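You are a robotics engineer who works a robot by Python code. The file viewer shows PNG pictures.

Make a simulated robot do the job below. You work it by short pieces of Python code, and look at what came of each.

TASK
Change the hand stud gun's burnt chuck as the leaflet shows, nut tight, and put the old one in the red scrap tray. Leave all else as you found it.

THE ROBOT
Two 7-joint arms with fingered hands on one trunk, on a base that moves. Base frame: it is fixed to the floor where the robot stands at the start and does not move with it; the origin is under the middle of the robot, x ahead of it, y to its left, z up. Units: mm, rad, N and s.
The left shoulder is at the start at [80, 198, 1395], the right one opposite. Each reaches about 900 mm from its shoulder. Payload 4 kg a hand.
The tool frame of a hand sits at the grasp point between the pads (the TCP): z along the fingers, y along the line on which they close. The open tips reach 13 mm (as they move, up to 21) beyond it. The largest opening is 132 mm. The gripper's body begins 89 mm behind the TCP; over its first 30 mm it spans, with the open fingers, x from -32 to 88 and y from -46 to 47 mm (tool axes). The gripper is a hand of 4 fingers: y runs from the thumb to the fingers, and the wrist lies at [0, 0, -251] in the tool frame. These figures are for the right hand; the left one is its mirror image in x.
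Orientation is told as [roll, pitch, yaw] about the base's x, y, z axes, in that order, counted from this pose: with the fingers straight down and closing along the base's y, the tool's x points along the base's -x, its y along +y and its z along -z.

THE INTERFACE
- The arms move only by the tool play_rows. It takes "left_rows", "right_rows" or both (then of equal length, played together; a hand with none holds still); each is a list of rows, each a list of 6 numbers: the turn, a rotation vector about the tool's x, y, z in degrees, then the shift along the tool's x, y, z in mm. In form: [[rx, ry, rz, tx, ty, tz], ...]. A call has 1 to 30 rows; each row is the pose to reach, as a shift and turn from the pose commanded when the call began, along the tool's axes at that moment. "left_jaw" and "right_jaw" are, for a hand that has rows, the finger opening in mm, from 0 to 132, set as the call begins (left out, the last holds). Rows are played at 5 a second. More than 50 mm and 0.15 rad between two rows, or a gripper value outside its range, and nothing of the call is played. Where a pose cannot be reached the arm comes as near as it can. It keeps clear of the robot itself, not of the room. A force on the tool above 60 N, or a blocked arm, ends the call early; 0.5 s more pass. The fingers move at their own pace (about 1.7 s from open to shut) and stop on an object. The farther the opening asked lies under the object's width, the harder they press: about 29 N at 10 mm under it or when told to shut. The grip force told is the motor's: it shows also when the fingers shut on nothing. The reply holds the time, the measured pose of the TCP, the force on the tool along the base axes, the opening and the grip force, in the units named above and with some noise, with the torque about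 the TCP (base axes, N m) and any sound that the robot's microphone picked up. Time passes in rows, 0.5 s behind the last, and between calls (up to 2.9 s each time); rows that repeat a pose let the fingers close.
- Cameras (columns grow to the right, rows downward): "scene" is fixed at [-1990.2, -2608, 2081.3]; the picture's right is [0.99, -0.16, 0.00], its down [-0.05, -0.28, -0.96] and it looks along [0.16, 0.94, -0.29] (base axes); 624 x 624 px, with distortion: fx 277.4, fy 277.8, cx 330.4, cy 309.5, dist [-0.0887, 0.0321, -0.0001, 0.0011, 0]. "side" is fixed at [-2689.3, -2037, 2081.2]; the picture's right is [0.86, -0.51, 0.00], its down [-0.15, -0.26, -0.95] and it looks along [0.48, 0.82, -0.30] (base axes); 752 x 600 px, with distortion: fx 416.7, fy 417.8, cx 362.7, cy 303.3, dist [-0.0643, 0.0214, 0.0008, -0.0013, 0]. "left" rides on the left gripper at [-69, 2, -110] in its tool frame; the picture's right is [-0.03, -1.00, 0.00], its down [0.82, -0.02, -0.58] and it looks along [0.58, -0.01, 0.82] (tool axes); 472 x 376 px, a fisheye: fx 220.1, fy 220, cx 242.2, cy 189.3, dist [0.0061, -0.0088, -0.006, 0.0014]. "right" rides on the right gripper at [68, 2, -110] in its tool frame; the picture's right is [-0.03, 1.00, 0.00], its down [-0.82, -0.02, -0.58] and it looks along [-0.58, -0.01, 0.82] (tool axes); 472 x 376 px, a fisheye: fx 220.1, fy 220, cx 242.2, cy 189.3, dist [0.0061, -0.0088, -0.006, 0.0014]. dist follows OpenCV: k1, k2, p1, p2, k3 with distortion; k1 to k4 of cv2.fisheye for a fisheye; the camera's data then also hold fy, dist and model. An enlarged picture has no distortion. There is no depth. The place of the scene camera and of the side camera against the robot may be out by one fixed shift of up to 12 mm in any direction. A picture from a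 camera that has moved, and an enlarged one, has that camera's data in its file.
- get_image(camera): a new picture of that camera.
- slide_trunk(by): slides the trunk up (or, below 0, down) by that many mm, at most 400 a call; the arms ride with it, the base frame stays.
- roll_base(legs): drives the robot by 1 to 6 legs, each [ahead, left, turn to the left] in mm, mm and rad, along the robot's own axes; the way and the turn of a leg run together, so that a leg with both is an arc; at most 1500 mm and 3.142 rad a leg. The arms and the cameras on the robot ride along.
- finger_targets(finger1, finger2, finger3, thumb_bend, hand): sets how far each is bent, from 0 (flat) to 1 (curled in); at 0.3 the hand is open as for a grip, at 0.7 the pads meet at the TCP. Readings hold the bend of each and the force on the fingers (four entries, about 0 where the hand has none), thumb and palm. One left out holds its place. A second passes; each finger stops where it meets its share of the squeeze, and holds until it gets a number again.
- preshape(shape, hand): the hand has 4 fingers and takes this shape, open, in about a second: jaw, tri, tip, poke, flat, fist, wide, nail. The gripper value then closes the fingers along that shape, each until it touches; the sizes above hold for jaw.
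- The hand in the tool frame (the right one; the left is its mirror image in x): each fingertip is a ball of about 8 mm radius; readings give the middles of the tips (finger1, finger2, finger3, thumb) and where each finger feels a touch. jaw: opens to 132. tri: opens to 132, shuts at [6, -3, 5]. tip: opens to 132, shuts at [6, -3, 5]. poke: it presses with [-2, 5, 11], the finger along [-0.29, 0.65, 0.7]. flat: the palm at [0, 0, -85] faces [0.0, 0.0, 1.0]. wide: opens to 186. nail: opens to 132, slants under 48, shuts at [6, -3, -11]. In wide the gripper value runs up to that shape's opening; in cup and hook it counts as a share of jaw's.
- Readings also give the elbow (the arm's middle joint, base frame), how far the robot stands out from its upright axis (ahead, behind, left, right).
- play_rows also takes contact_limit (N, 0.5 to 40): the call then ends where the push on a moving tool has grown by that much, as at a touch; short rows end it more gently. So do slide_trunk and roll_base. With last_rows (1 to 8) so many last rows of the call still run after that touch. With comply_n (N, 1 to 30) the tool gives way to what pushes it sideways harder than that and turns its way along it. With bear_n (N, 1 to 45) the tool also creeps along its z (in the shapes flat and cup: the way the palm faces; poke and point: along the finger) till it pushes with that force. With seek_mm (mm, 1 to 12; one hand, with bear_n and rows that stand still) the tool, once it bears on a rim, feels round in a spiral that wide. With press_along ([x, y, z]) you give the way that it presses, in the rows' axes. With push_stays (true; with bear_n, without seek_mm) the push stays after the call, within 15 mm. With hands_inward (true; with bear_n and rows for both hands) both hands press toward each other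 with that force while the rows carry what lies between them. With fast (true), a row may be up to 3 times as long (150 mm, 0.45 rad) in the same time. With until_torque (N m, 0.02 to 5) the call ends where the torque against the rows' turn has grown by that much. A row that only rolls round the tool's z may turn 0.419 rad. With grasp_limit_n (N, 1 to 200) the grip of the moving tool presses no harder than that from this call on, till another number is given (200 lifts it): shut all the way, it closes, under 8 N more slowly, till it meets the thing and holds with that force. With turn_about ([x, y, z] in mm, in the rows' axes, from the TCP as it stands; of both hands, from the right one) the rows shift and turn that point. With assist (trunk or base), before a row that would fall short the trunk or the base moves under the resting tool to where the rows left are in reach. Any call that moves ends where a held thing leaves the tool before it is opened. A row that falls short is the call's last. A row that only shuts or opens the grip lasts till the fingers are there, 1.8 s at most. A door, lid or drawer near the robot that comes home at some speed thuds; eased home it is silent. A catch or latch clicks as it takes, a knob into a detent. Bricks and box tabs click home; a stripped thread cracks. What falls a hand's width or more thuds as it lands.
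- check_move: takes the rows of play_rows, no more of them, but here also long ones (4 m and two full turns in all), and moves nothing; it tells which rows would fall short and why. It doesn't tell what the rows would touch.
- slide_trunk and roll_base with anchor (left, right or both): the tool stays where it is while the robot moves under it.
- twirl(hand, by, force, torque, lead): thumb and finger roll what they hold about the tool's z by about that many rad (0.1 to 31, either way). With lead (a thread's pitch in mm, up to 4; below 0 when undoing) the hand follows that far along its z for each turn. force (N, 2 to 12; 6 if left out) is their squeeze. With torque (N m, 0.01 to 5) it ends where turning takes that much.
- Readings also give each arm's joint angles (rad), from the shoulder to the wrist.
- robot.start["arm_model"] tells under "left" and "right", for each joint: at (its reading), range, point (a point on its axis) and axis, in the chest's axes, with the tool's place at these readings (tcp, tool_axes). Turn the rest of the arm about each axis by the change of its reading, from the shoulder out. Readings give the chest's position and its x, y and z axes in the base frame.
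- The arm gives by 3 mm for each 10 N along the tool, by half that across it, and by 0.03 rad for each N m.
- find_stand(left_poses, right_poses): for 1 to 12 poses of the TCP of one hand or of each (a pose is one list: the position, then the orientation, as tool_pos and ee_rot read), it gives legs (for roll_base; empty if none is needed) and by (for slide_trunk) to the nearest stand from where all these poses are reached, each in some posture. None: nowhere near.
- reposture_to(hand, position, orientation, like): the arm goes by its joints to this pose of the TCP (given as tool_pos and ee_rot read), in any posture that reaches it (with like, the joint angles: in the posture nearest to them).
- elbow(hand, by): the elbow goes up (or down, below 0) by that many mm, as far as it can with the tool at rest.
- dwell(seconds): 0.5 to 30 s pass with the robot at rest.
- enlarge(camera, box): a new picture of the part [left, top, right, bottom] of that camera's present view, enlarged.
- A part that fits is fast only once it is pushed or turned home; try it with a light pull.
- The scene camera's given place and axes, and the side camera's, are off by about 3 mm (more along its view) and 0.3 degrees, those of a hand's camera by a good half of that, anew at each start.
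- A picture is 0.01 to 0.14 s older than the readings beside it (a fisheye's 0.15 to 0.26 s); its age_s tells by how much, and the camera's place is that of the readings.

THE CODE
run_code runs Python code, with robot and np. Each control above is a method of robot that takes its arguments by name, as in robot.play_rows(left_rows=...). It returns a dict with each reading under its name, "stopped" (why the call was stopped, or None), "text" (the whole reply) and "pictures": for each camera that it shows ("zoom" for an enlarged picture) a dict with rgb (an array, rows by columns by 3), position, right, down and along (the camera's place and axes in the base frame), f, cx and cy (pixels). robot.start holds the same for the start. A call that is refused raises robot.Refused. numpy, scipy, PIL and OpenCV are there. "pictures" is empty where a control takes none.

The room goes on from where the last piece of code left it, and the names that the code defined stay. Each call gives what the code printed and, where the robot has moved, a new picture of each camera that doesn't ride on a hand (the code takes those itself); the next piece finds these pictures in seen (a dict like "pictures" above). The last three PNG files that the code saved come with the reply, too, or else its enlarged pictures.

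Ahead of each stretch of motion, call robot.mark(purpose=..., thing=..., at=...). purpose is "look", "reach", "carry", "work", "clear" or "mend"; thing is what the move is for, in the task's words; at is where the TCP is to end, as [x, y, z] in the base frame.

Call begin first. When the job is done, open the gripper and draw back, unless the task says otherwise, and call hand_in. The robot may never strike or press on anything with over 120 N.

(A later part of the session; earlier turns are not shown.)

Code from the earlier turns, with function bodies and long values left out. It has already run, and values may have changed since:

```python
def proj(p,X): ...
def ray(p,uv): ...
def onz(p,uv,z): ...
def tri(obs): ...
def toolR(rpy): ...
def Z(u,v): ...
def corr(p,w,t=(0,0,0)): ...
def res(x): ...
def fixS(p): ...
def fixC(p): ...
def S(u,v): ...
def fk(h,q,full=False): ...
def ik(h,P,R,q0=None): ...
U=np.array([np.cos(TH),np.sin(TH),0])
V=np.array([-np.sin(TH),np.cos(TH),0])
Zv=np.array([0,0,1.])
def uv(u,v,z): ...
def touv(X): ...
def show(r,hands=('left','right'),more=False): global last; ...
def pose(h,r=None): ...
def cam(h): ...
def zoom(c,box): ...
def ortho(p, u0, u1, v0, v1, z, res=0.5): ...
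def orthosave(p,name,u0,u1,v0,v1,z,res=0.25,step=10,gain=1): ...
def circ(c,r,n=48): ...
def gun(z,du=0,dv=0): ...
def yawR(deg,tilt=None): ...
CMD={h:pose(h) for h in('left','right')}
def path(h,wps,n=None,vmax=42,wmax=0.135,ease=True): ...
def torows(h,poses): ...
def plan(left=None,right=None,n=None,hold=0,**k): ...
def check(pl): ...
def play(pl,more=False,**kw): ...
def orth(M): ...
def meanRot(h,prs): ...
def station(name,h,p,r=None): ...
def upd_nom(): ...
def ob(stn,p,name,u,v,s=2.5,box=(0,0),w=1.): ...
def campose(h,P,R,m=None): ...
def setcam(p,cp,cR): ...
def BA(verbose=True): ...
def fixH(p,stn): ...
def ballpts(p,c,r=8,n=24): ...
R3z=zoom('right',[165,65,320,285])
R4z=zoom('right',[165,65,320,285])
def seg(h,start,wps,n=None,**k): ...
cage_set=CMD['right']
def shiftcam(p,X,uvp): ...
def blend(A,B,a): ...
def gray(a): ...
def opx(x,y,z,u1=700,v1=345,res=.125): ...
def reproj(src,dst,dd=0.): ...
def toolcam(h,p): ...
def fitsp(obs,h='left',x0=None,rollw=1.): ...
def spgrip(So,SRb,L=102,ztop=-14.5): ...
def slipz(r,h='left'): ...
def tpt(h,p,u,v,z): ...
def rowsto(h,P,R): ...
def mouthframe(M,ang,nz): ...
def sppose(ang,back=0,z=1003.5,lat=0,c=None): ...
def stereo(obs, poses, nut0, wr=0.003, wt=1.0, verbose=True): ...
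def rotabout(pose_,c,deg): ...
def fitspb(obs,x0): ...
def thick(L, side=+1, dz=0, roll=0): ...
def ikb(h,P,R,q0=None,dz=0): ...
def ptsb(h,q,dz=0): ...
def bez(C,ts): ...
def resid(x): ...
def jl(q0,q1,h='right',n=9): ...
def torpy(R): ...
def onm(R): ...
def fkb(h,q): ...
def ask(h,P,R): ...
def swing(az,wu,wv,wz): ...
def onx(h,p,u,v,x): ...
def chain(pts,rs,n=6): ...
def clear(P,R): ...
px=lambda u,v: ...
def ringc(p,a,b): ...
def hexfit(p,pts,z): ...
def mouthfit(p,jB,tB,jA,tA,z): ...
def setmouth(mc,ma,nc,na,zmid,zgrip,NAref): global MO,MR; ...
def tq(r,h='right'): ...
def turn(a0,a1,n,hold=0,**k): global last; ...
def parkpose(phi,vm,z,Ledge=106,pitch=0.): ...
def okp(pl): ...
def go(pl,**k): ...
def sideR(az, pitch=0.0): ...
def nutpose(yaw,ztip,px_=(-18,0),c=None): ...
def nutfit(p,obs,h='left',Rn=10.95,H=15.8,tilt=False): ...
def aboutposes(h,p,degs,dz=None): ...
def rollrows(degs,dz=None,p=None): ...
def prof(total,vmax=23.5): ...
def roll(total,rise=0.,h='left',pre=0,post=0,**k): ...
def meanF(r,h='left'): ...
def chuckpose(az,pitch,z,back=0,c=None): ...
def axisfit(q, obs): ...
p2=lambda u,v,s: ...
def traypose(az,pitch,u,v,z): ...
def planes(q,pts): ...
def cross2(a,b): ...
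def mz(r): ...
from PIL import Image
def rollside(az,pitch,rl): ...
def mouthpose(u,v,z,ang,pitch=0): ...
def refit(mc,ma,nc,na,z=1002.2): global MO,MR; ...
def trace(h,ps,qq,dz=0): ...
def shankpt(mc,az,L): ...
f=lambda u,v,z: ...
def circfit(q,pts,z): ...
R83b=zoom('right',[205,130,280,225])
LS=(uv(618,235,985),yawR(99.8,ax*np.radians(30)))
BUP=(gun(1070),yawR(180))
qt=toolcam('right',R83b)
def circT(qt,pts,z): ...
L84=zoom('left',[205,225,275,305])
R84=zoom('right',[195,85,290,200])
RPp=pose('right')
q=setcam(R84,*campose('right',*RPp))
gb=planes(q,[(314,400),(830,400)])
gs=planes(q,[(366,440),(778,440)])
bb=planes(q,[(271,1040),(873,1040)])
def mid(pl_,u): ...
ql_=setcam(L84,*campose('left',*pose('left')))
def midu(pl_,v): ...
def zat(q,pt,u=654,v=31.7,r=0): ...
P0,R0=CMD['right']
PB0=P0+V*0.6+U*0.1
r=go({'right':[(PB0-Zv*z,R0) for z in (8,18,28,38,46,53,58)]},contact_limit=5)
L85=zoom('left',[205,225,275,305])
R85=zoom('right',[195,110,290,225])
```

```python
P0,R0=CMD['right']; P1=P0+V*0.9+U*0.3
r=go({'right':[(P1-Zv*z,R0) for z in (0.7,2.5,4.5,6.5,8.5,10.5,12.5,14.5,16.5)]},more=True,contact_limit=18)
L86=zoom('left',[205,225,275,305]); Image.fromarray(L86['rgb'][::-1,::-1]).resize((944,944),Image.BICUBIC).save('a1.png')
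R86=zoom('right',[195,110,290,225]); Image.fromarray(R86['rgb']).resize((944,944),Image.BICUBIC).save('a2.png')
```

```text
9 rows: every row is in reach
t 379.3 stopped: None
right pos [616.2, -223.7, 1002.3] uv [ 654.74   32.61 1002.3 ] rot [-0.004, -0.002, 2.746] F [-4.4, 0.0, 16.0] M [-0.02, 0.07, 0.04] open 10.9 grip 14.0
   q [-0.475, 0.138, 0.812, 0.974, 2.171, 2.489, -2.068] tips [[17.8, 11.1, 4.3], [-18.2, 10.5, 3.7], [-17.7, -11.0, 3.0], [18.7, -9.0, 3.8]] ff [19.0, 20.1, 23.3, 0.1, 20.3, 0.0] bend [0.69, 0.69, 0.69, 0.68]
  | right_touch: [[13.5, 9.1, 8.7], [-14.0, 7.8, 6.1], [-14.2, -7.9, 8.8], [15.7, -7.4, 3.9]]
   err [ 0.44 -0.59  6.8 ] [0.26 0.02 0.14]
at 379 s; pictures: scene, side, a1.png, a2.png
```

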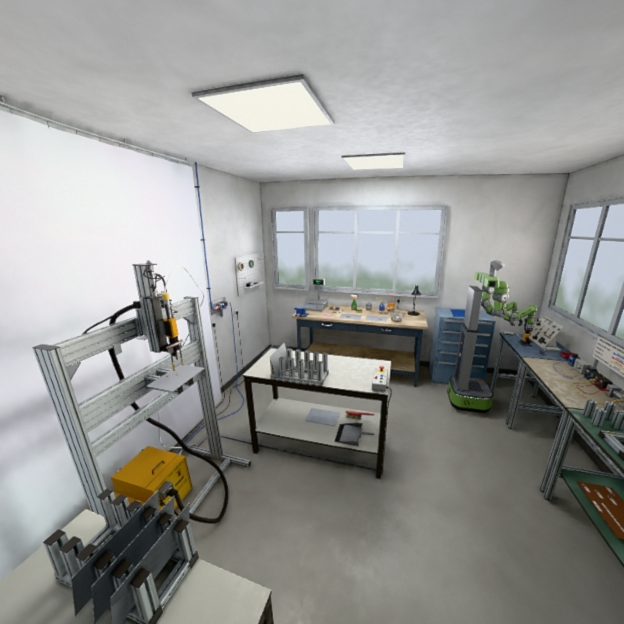

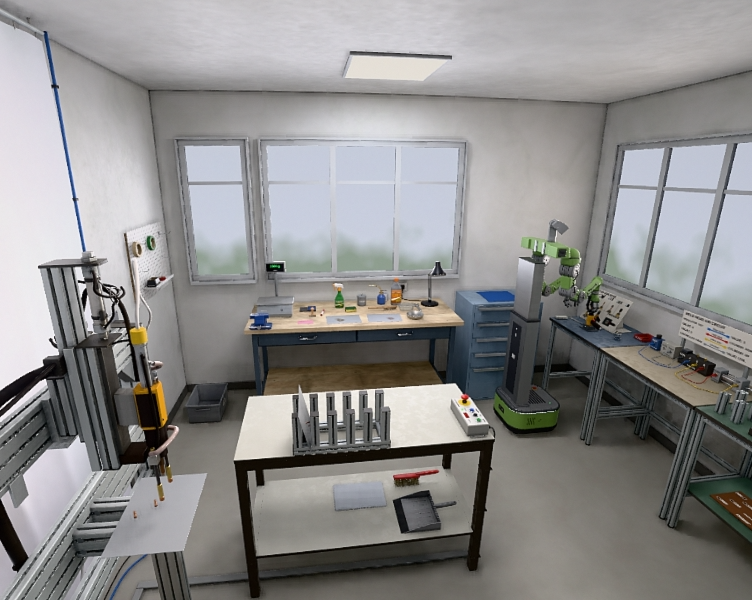

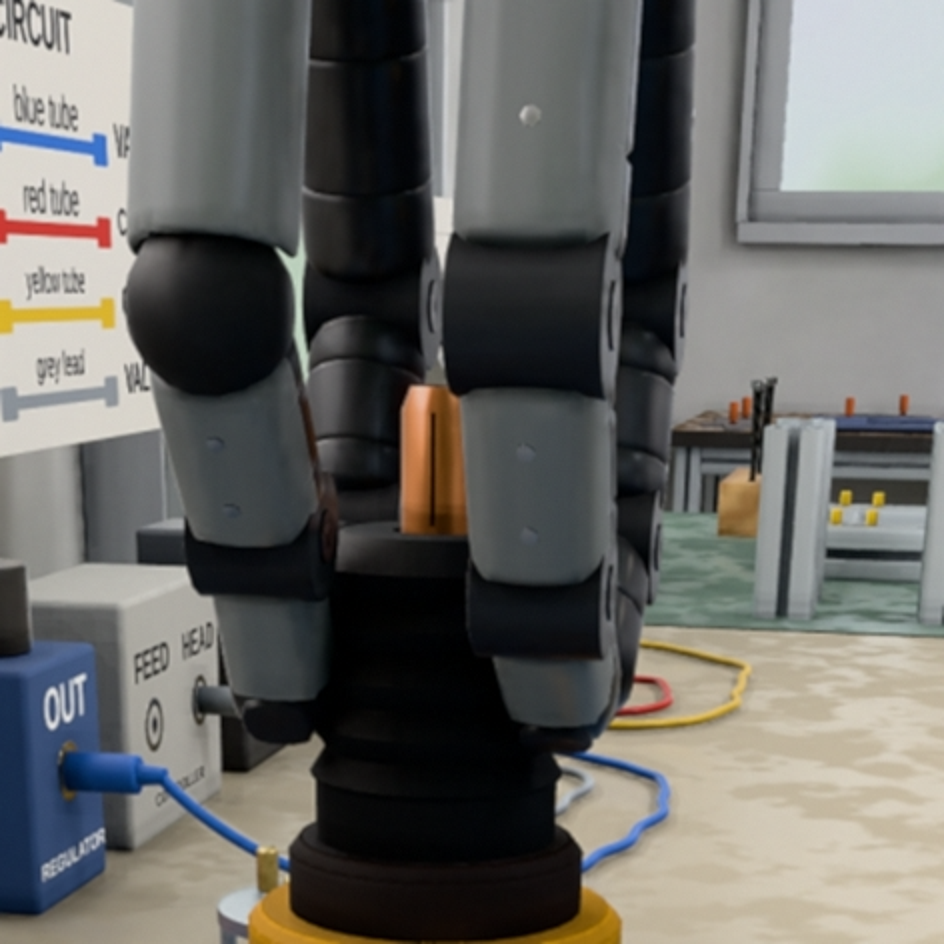

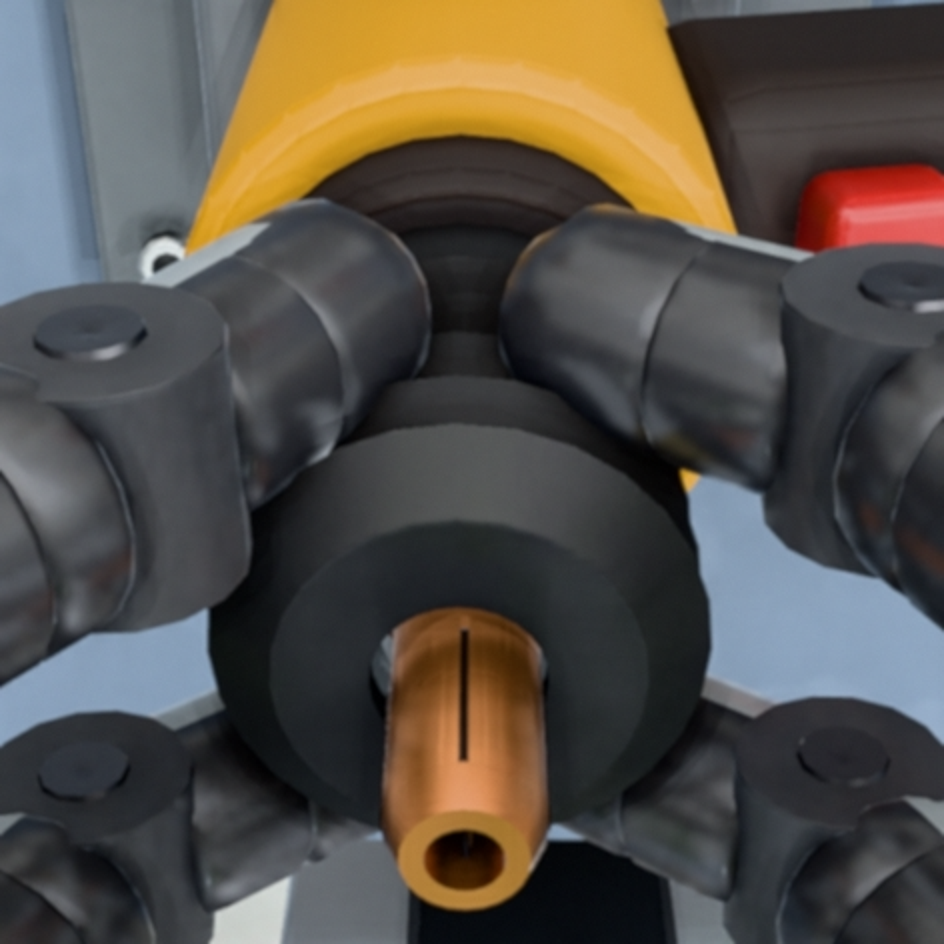

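```python
P0,R0=CMD['right']; print(touv(P0))
Pn=P0.copy(); Pn[2]=1003.6; Pn=Pn-U*0.3
r=go({'right':[(Pn-Zv*3,R0),(Pn,R0),(Pn+Zv*1.3,R0)]+[(Pn+Zv*1.5,R0)]*3},more=True)
print('mean',meanF(r,'right'))
L87=zoom('left',[220,232,262,274]); Image.fromarray(np.clip(L87['rgb'][::-1,::-1]*1.8,0,255).astype(np.uint8)).resize((944,944),Image.BICUBIC).save('a1.png')
R87=zoom('right',[195,110,290,225]); Image.fromarray(R87['rgb']).resize((944,944),Image.BICUBIC).save('a2.png')
```

```text
[654.3  33.2 995.5]
6 rows: every row is in reach
t 381.0 stopped: None
right pos [614.9, -223.3, 1003.4] uv [ 653.38   32.47 1003.4 ] rot [-0.001, -0.008, 2.745] F [2.4, -2.8, -4.1] M [-0.02, 0.01, -0.01] open 10.3 grip 12.4
   q [-0.48, 0.122, 0.833, 0.976, 2.154, 2.506, -2.08] tips [[17.8, 11.1, 4.3], [-18.2, 10.5, 3.7], [-18.9, -10.1, 4.8], [18.7, -9.0, 3.8]] ff [17.1, 17.9, 16.3, 0.0, 20.1, 0.1] bend [0.69, 0.69, 0.69, 0.68]
  | right_touch: [[13.9, 8.9, 8.8], [-13.9, 8.3, 4.7], [-14.6, -8.1, 7.2], [14.9, -7.0, 4.5]]
   err [-0.62 -0.73 -1.7 ] [0.23 0.4  0.08]
mean [ 2.15 -2.07 -4.7 ]
at 381 s; pictures: scene, side, a1.png, a2.png
```

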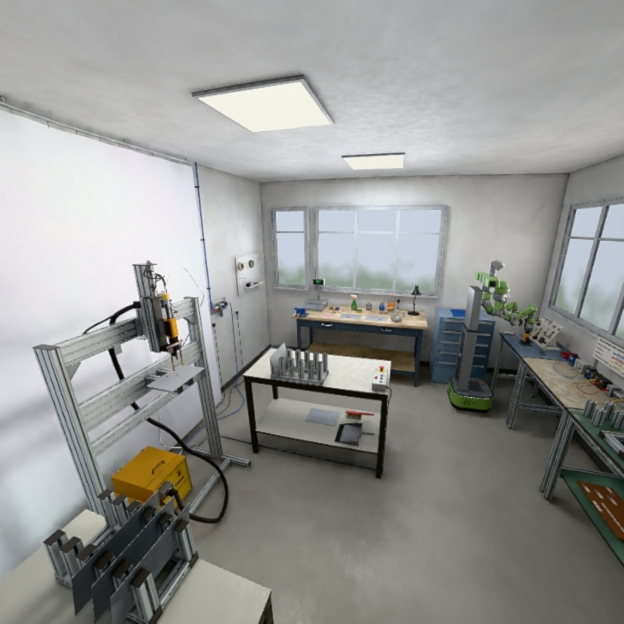

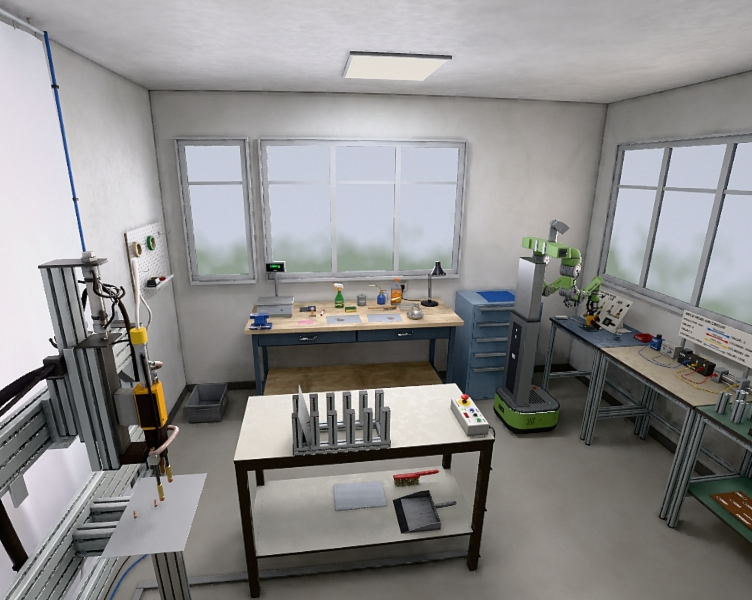

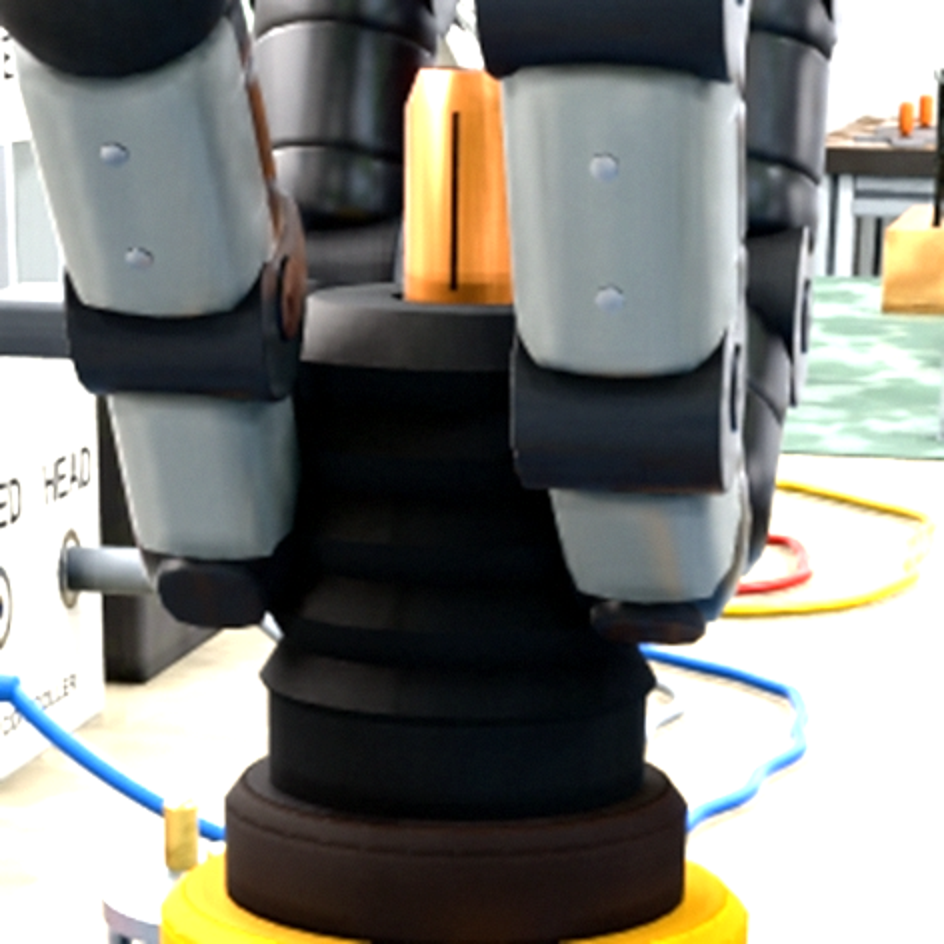

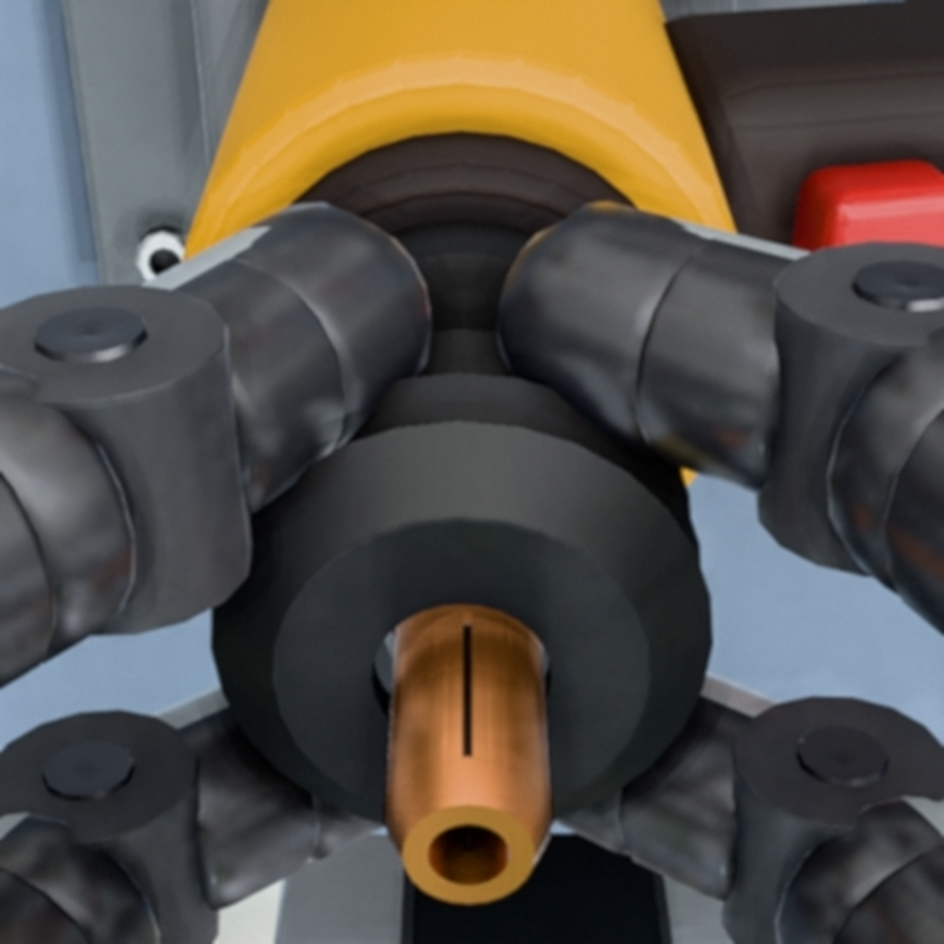

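```python
P0,R0=CMD['right']; Pn=P0-Zv*1.5
CPRE=(uv(735.2,-216.2,940),yawR(180))
ps=[(Pn,R0)]*3+seg('right',(Pn,R0),[(Pn+Zv*30,R0),(gun(1060,2,-8),R0),(uv(690,-110,1040),R0),(uv(730,-205,975),R0),CPRE],n=12)
print([tuple(touv(p[0]).round()) for p in ps])
robot.mark(purpose='reach',thing='cage',at=[float(x) for x in cage_set[0]])
r=go({'right':ps},right_jaw=62)
RP88=pose('right')
R88=zoom('right',[180,90,305,215]); Image.fromarray(R88['rgb']).resize((1180,1180),Image.BICUBIC).save('a1.png')
L88=zoom('left',[215,225,270,280]); Image.fromarray(np.clip(L88['rgb'][::-1,::-1]*1.5,0,255).astype(np.uint8)).resize((944,944),Image.BICUBIC).save('a2.png')
Image.fromarray(np.hstack([R3z['rgb'],R4z['rgb']])).resize((1416,708),Image.BICUBIC).save('a3.png')
```

```text
[(np.float64(654.0), np.float64(33.0), np.float64(1004.0)), (np.float64(654.0), np.float64(33.0), np.float64(1004.0)), (np.float64(654.0), np.float64(33.0), np.float64(1004.0)), (np.float64(654.0), np.float64(33.0), np.float64(1013.0)), (np.float64(654.0), np.float64(33.0), np.float64(1040.0)), (np.float64(659.0), np.float64(11.0), np.float64(1059.0)), (np.float64(667.0), np.float64(-24.0), np.float64(1056.0)), (np.float64(675.0), np.float64(-58.0), np.float64(1051.0)), (np.float64(685.0), np.float64(-93.0), np.float64(1044.0)), (np.float64(696.0), np.float64(-126.0), np.float64(1035.0)), (np.float64(708.0), np.float64(-156.0), np.float64(1020.0)), (np.float64(720.0), np.float64(-184.0), np.float64(1000.0)), (np.float64(730.0), np.float64(-206.0), np.float64(974.0)), (np.float64(734.0), np.float64(-214.0), np.float64(949.0)), (np.float64(735.0), np.float64(-216.0), np.float64(940.0))]
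15 rows: every row is in reach
t 385.0 stopped: None
right pos [594.3, -485.6, 938.9] uv [ 736.05 -217.31  938.9 ] rot [-0.003, -0.008, 2.744] F [1.1, 0.2, 0.7] M [-0.05, 0.01, 0.01] open 61.8 grip 0.1
   err [ 0.85 -1.11 -1.1 ] [0.34 0.36 0.02]
at 385 s; pictures: scene, side, a1.png, a2.png, a3.png
```

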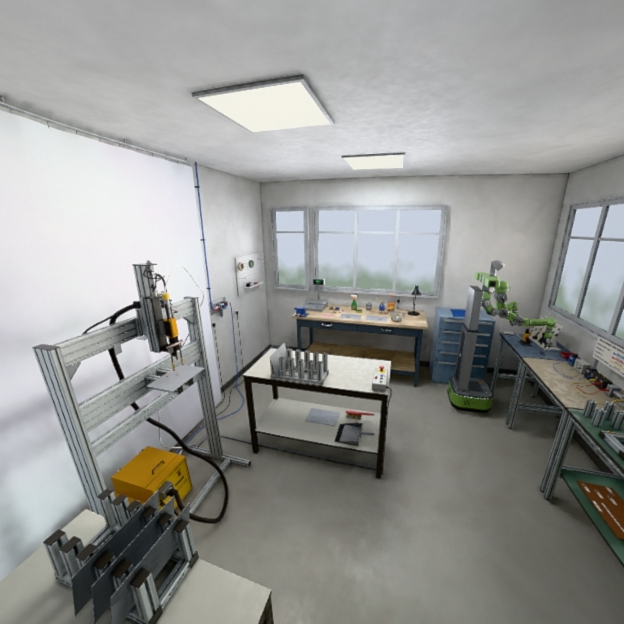

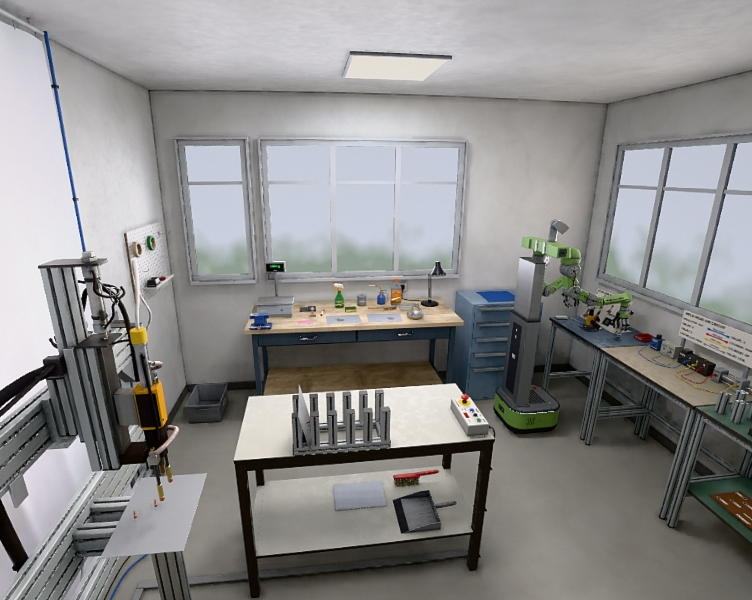

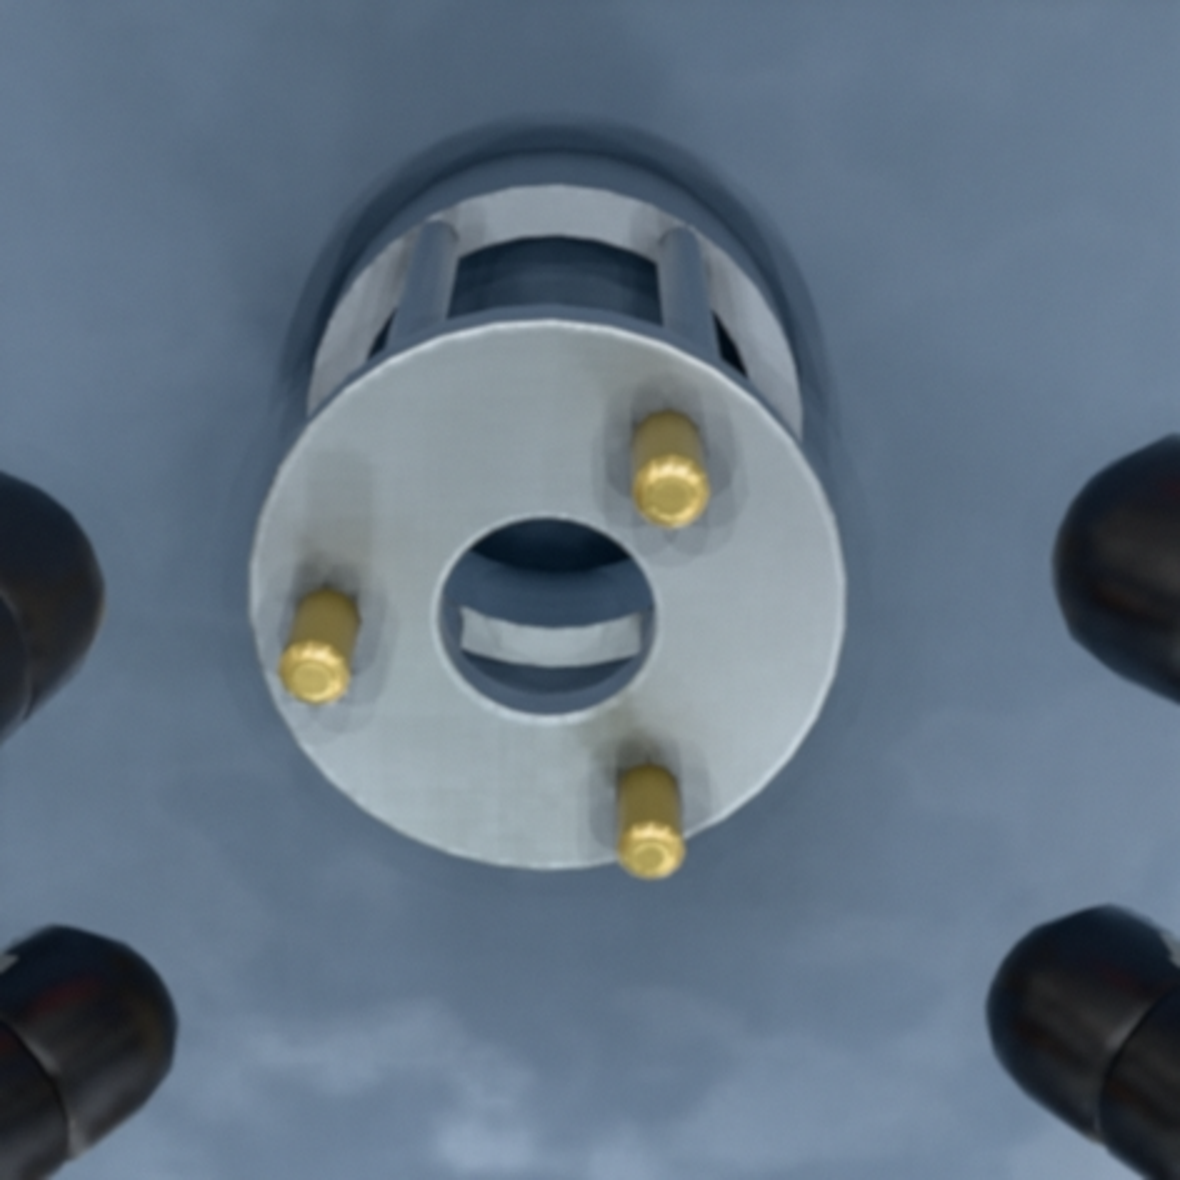

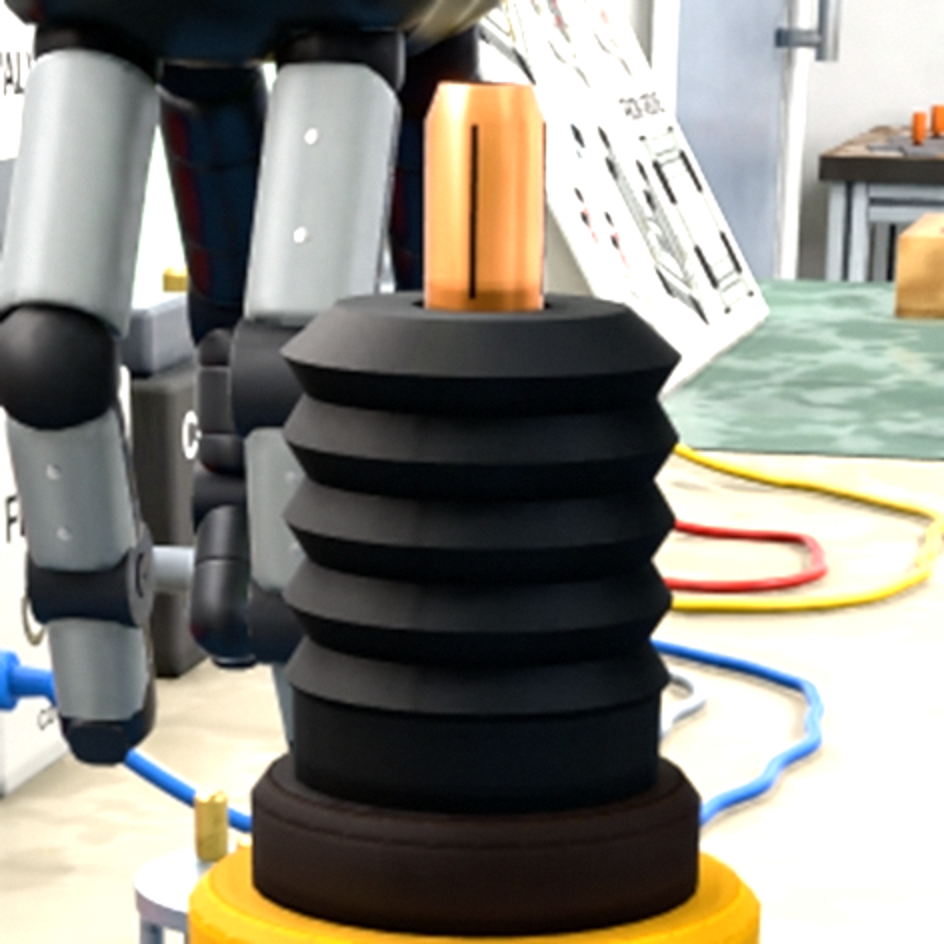

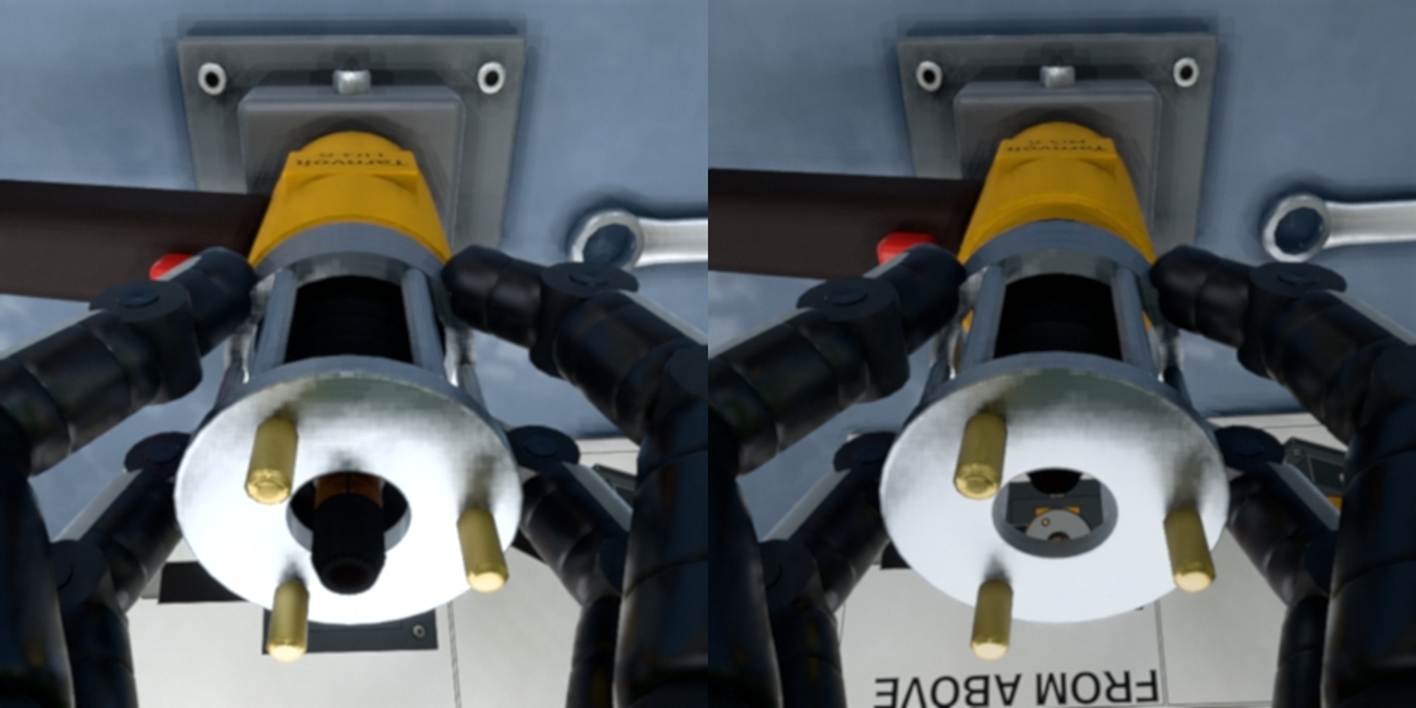

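```python
q=setcam(R88,*campose('right',*RP88))
for z in (850,853,856):
    a,b,c,d=[touv(onz(q,px(555,v_),z)) for v_ in (184,235,627,667)]; print(z,'ring outer c,R',(a[0]+d[0])/2,(a[0]-d[0])/2,'inner',(b[0]+c[0])/2,(b[0]-c[0])/2,'v',a[1],d[1])
print('bottom far',touv(onz(q,px(555,150),840.5)))
for z in (890,894,898): print(z,circfit(q,[(249,590),(847,590),(550,319),(550,870)],z),circfit(q,[(434,612),(659,612),(548,513),(548,720)],z)[:2])
def pins(q,pts,z,s=2.5):
    X=np.array([touv(onz(q,(a/s-.5,b/s-.5),z))[:2] for a,b in pts]); c=X.mean(0); d=X-c; return c,np.degrees(np.arctan2(d[:,1],d[:,0])),np.linalg.norm(d,axis=1)
print(pins(q,[(313,678),(672,494),(651,856)],908))
print('ref',pins(R3z,[(488,580),(267,488),(286,650)],1034.5,1.5))
print('hand',touv(RP88[0]))
Pq=R3z['position']; print(touv(Pq))
```

```text
850 ring outer c,R 730.3631597745386 27.148934522490833 inner 730.4594142170379 22.066733844157625 v -214.3987669556318 -212.6883616924945
853 ring outer c,R 731.5032446465656 26.739359606743506 inner 731.5980469729552 21.73383014778784 v -214.47004850139965 -212.7854467957081
856 ring outer c,R 732.6433295185925 26.329784690996064 inner 732.7366797288726 21.400926451417945 v -214.54133004716752 -212.8825318989218
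bottom far [ 758.59 -214.28  840.5 ]
890 (array([ 728.71, -213.52]), np.float64(27.673891882486778), array([-0.07, -0.07,  0.08,  0.06])) (array([ 728.72, -213.36]), np.float64(10.467360500620707))
894 (array([ 730.66, -213.66]), np.float64(26.977066260419367), array([-0.07, -0.07,  0.08,  0.06])) (array([ 730.67, -213.5 ]), np.float64(10.203793488644596))
898 (array([ 732.6, -213.8]), np.float64(26.28024063831109), array([-0.07, -0.07,  0.07,  0.06])) (array([ 732.61, -213.65]), np.float64(9.940226476652503))
(array([ 731.64, -213.68]), array([  87.29,  -32.63, -153.05]), array([19.47, 19.62, 19.57]))
ref (array([655.81,  32.13]), array([  88.21, -151.  ,  -31.08]), array([19.19, 19.31, 19.02]))
hand [ 736.05 -217.31  938.9 ]
[ 588.52   34.27 1089.7 ]
at 385 s; pictures: none, as the robot has not moved
```

```python
PC=(uv(731.4,-213.6,855.4),yawR(180))
r=go(plan(right=[(PC[0]+Zv*66,PC[1]),(PC[0]+Zv*30,PC[1]),PC],n=6))
R89=zoom('right',[165,65,320,285]); Image.fromarray(np.hstack([R3z['rgb'],R89['rgb']])).resize((1416,708),Image.BICUBIC).save('a1.png')
```

```text
6 rows: every row is in reach
t 386.7 stopped: None
right pos [590.0, -480.0, 855.7] uv [ 729.92 -213.81  855.7 ] rot [-0.003, -0.008, 2.744] F [-0.1, -0.4, 0.4] M [-0.07, -0.02, -0.01] open 61.8 grip 0.0
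  | right_touch: [[21.2, 40.1, 14.0], -, -, -]
   err [-1.48 -0.21  0.3 ] [0.34 0.36 0.02]
at 387 s; pictures: scene, side, a1.png
```

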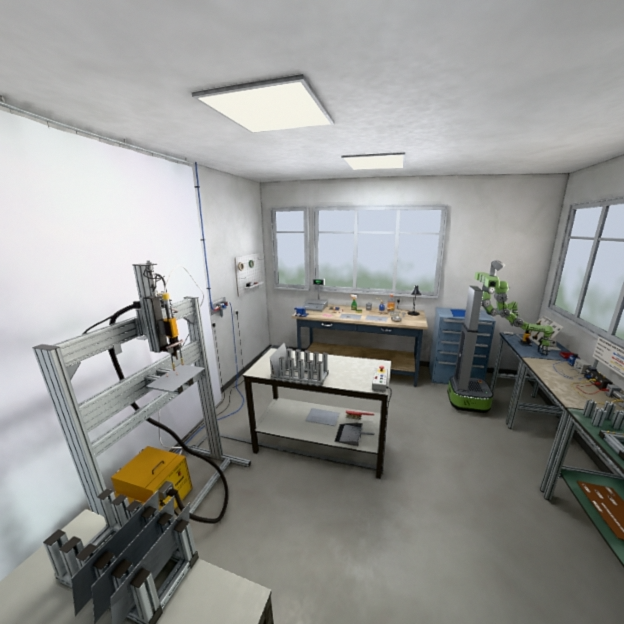

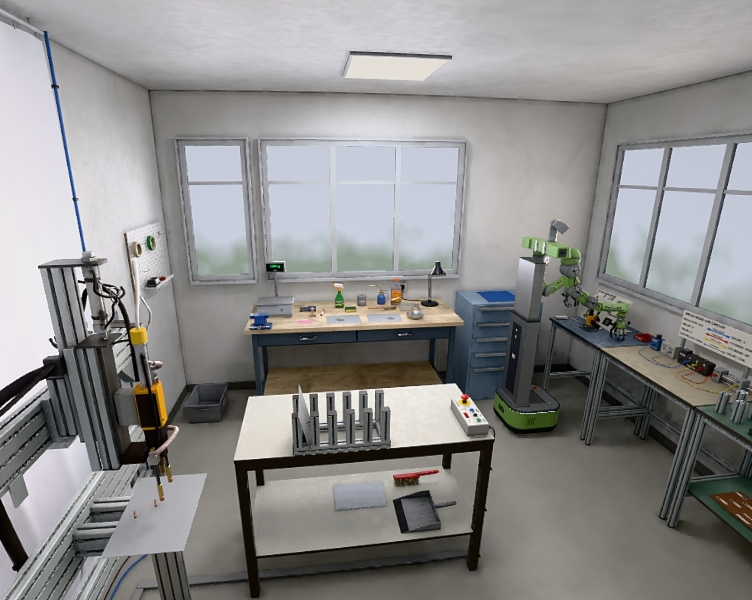

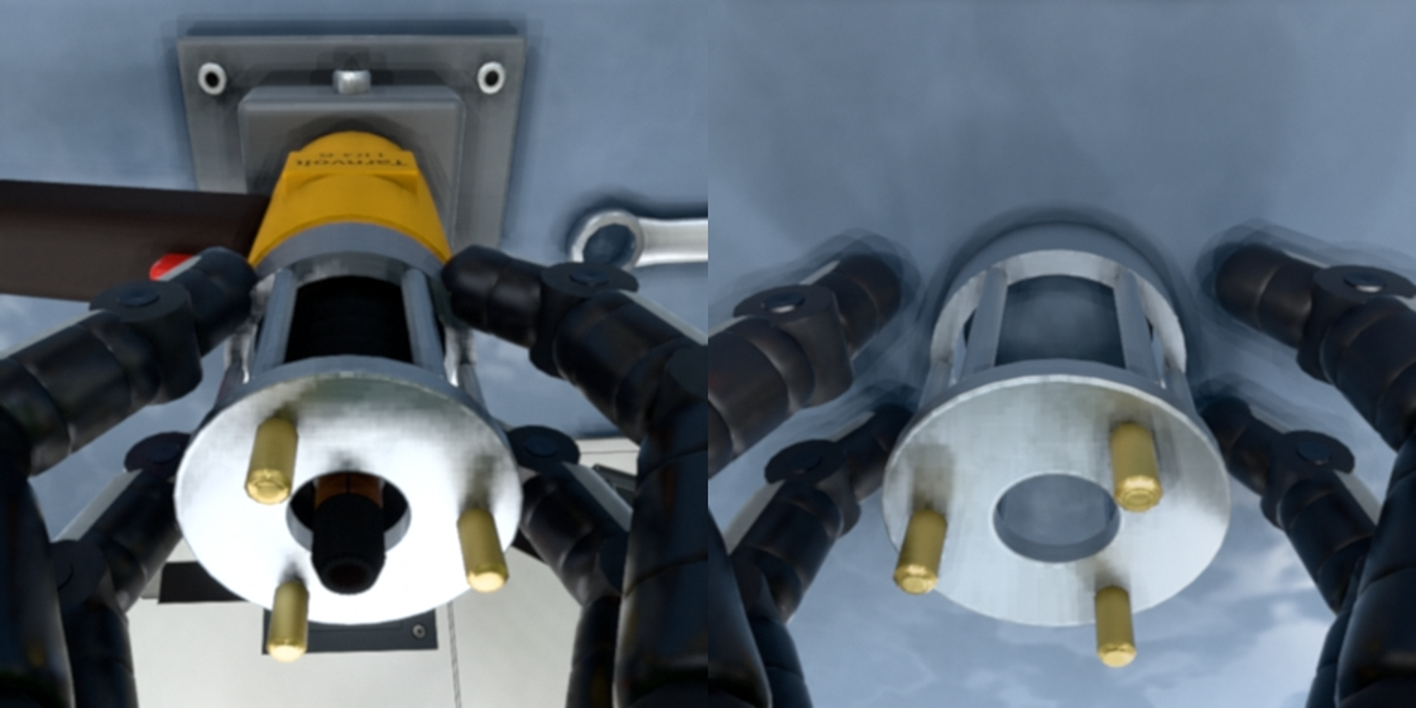

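```python
P0,R0=CMD['right']; Pn=P0+Zv*0.7
r=play({'right':[(Pn,R0)]*7},more=True,right_jaw=26,grasp_limit_n=200)
R90=zoom('right',[165,65,320,285])
ff=np.array(r['right_finger forces'])
if min(ff[0],ff[1],ff[2],ff[4])>5:
    CUP=(gun(1057,0.3,1.2),yawR(180.8))
    robot.mark(purpose='carry',thing='cage',at=[float(x) for x in gun(981)])
    pl=plan(right=[(Pn+Zv*45,R0),(uv(715,-170,985),R0),(uv(672,-45,1054),yawR(180.6)),CUP],n=12)
    print([tuple(touv(p[0]).round().tolist()) for p in pl['right']])
    r=go(pl,more=True)
L91=zoom('left',[205,225,275,305]); Image.fromarray(L91['rgb']).resize((1180,1180),Image.BICUBIC).save('a1.png')
R91=zoom('right',[165,65,320,285]); Image.fromarray(np.hstack([R90['rgb'],R91['rgb']])).resize((1416,708),Image.BICUBIC).save('a2.png')
R91b=zoom('right',[195,85,290,200]); Image.fromarray(R91b['rgb']).resize((1180,1180),Image.BICUBIC).save('a3.png')
```

```text
t 388.8 stopped: None
right pos [590.2, -481.0, 855.0] uv [ 730.49 -214.66  855.  ] rot [-0.003, -0.008, 2.744] F [0.3, 0.3, -0.5] M [-0.03, 0.01, -0.03] open 36.1 grip 20.4
   q [0.056, 0.332, 0.466, 0.695, 2.578, 1.806, -2.19] tips [[18.4, 25.5, 3.4], [-17.8, 23.0, 3.6], [-17.9, -22.7, 3.8], [18.6, -24.5, 5.0]] ff [17.3, 15.5, 14.9, 0.0, 16.7, 0.0] bend [0.59, 0.61, 0.62, 0.59]
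  | right_touch: [[15.3, 22.3, 3.4], [-14.4, 19.2, 3.9], [-15.0, -19.0, 3.8], [16.7, -21.0, 5.4]]
   err [-0.91 -1.06 -1.1 ] [0.34 0.36 0.02]
[(731.0, -214.0, 865.0), (731.0, -214.0, 894.0), (729.0, -207.0, 930.0), (722.0, -189.0, 962.0), (713.0, -165.0, 990.0), (703.0, -138.0, 1013.0), (692.0, -108.0, 1033.0), (681.0, -75.0, 1048.0), (671.0, -40.0, 1054.0), (662.0, -4.0, 1056.0), (656.0, 24.0, 1057.0), (654.0, 33.0, 1057.0)]
12 rows: every row is in reach
t 392.4 stopped: None
right pos [615.9, -223.6, 1057.3] uv [ 654.42   32.58 1057.3 ] rot [0.0, -0.009, 2.763] F [-0.5, 0.1, -0.7] M [0.0, -0.01, 0.0] open 36.8 grip 29.0
   q [-0.475, 0.089, 1.094, 0.799, 2.053, 2.635, -2.203] tips [[18.4, 25.5, 3.4], [-17.8, 23.0, 3.6], [-18.3, -20.8, 3.3], [19.9, -23.8, 4.5]] ff [27.4, 25.6, 24.2, 0.2, 30.9, 0.0] bend [0.59, 0.62, 0.63, 0.59]
  | right_touch: [[16.1, 21.0, 3.8], [-16.1, 19.1, 3.8], [-14.9, -19.0, 2.9], [16.8, -20.1, 4.6]]
   err [ 0.22 -0.32  0.3 ] [0.19 0.48 0.31]
at 392 s; pictures: scene, side, a1.png, a2.png, a3.png
```

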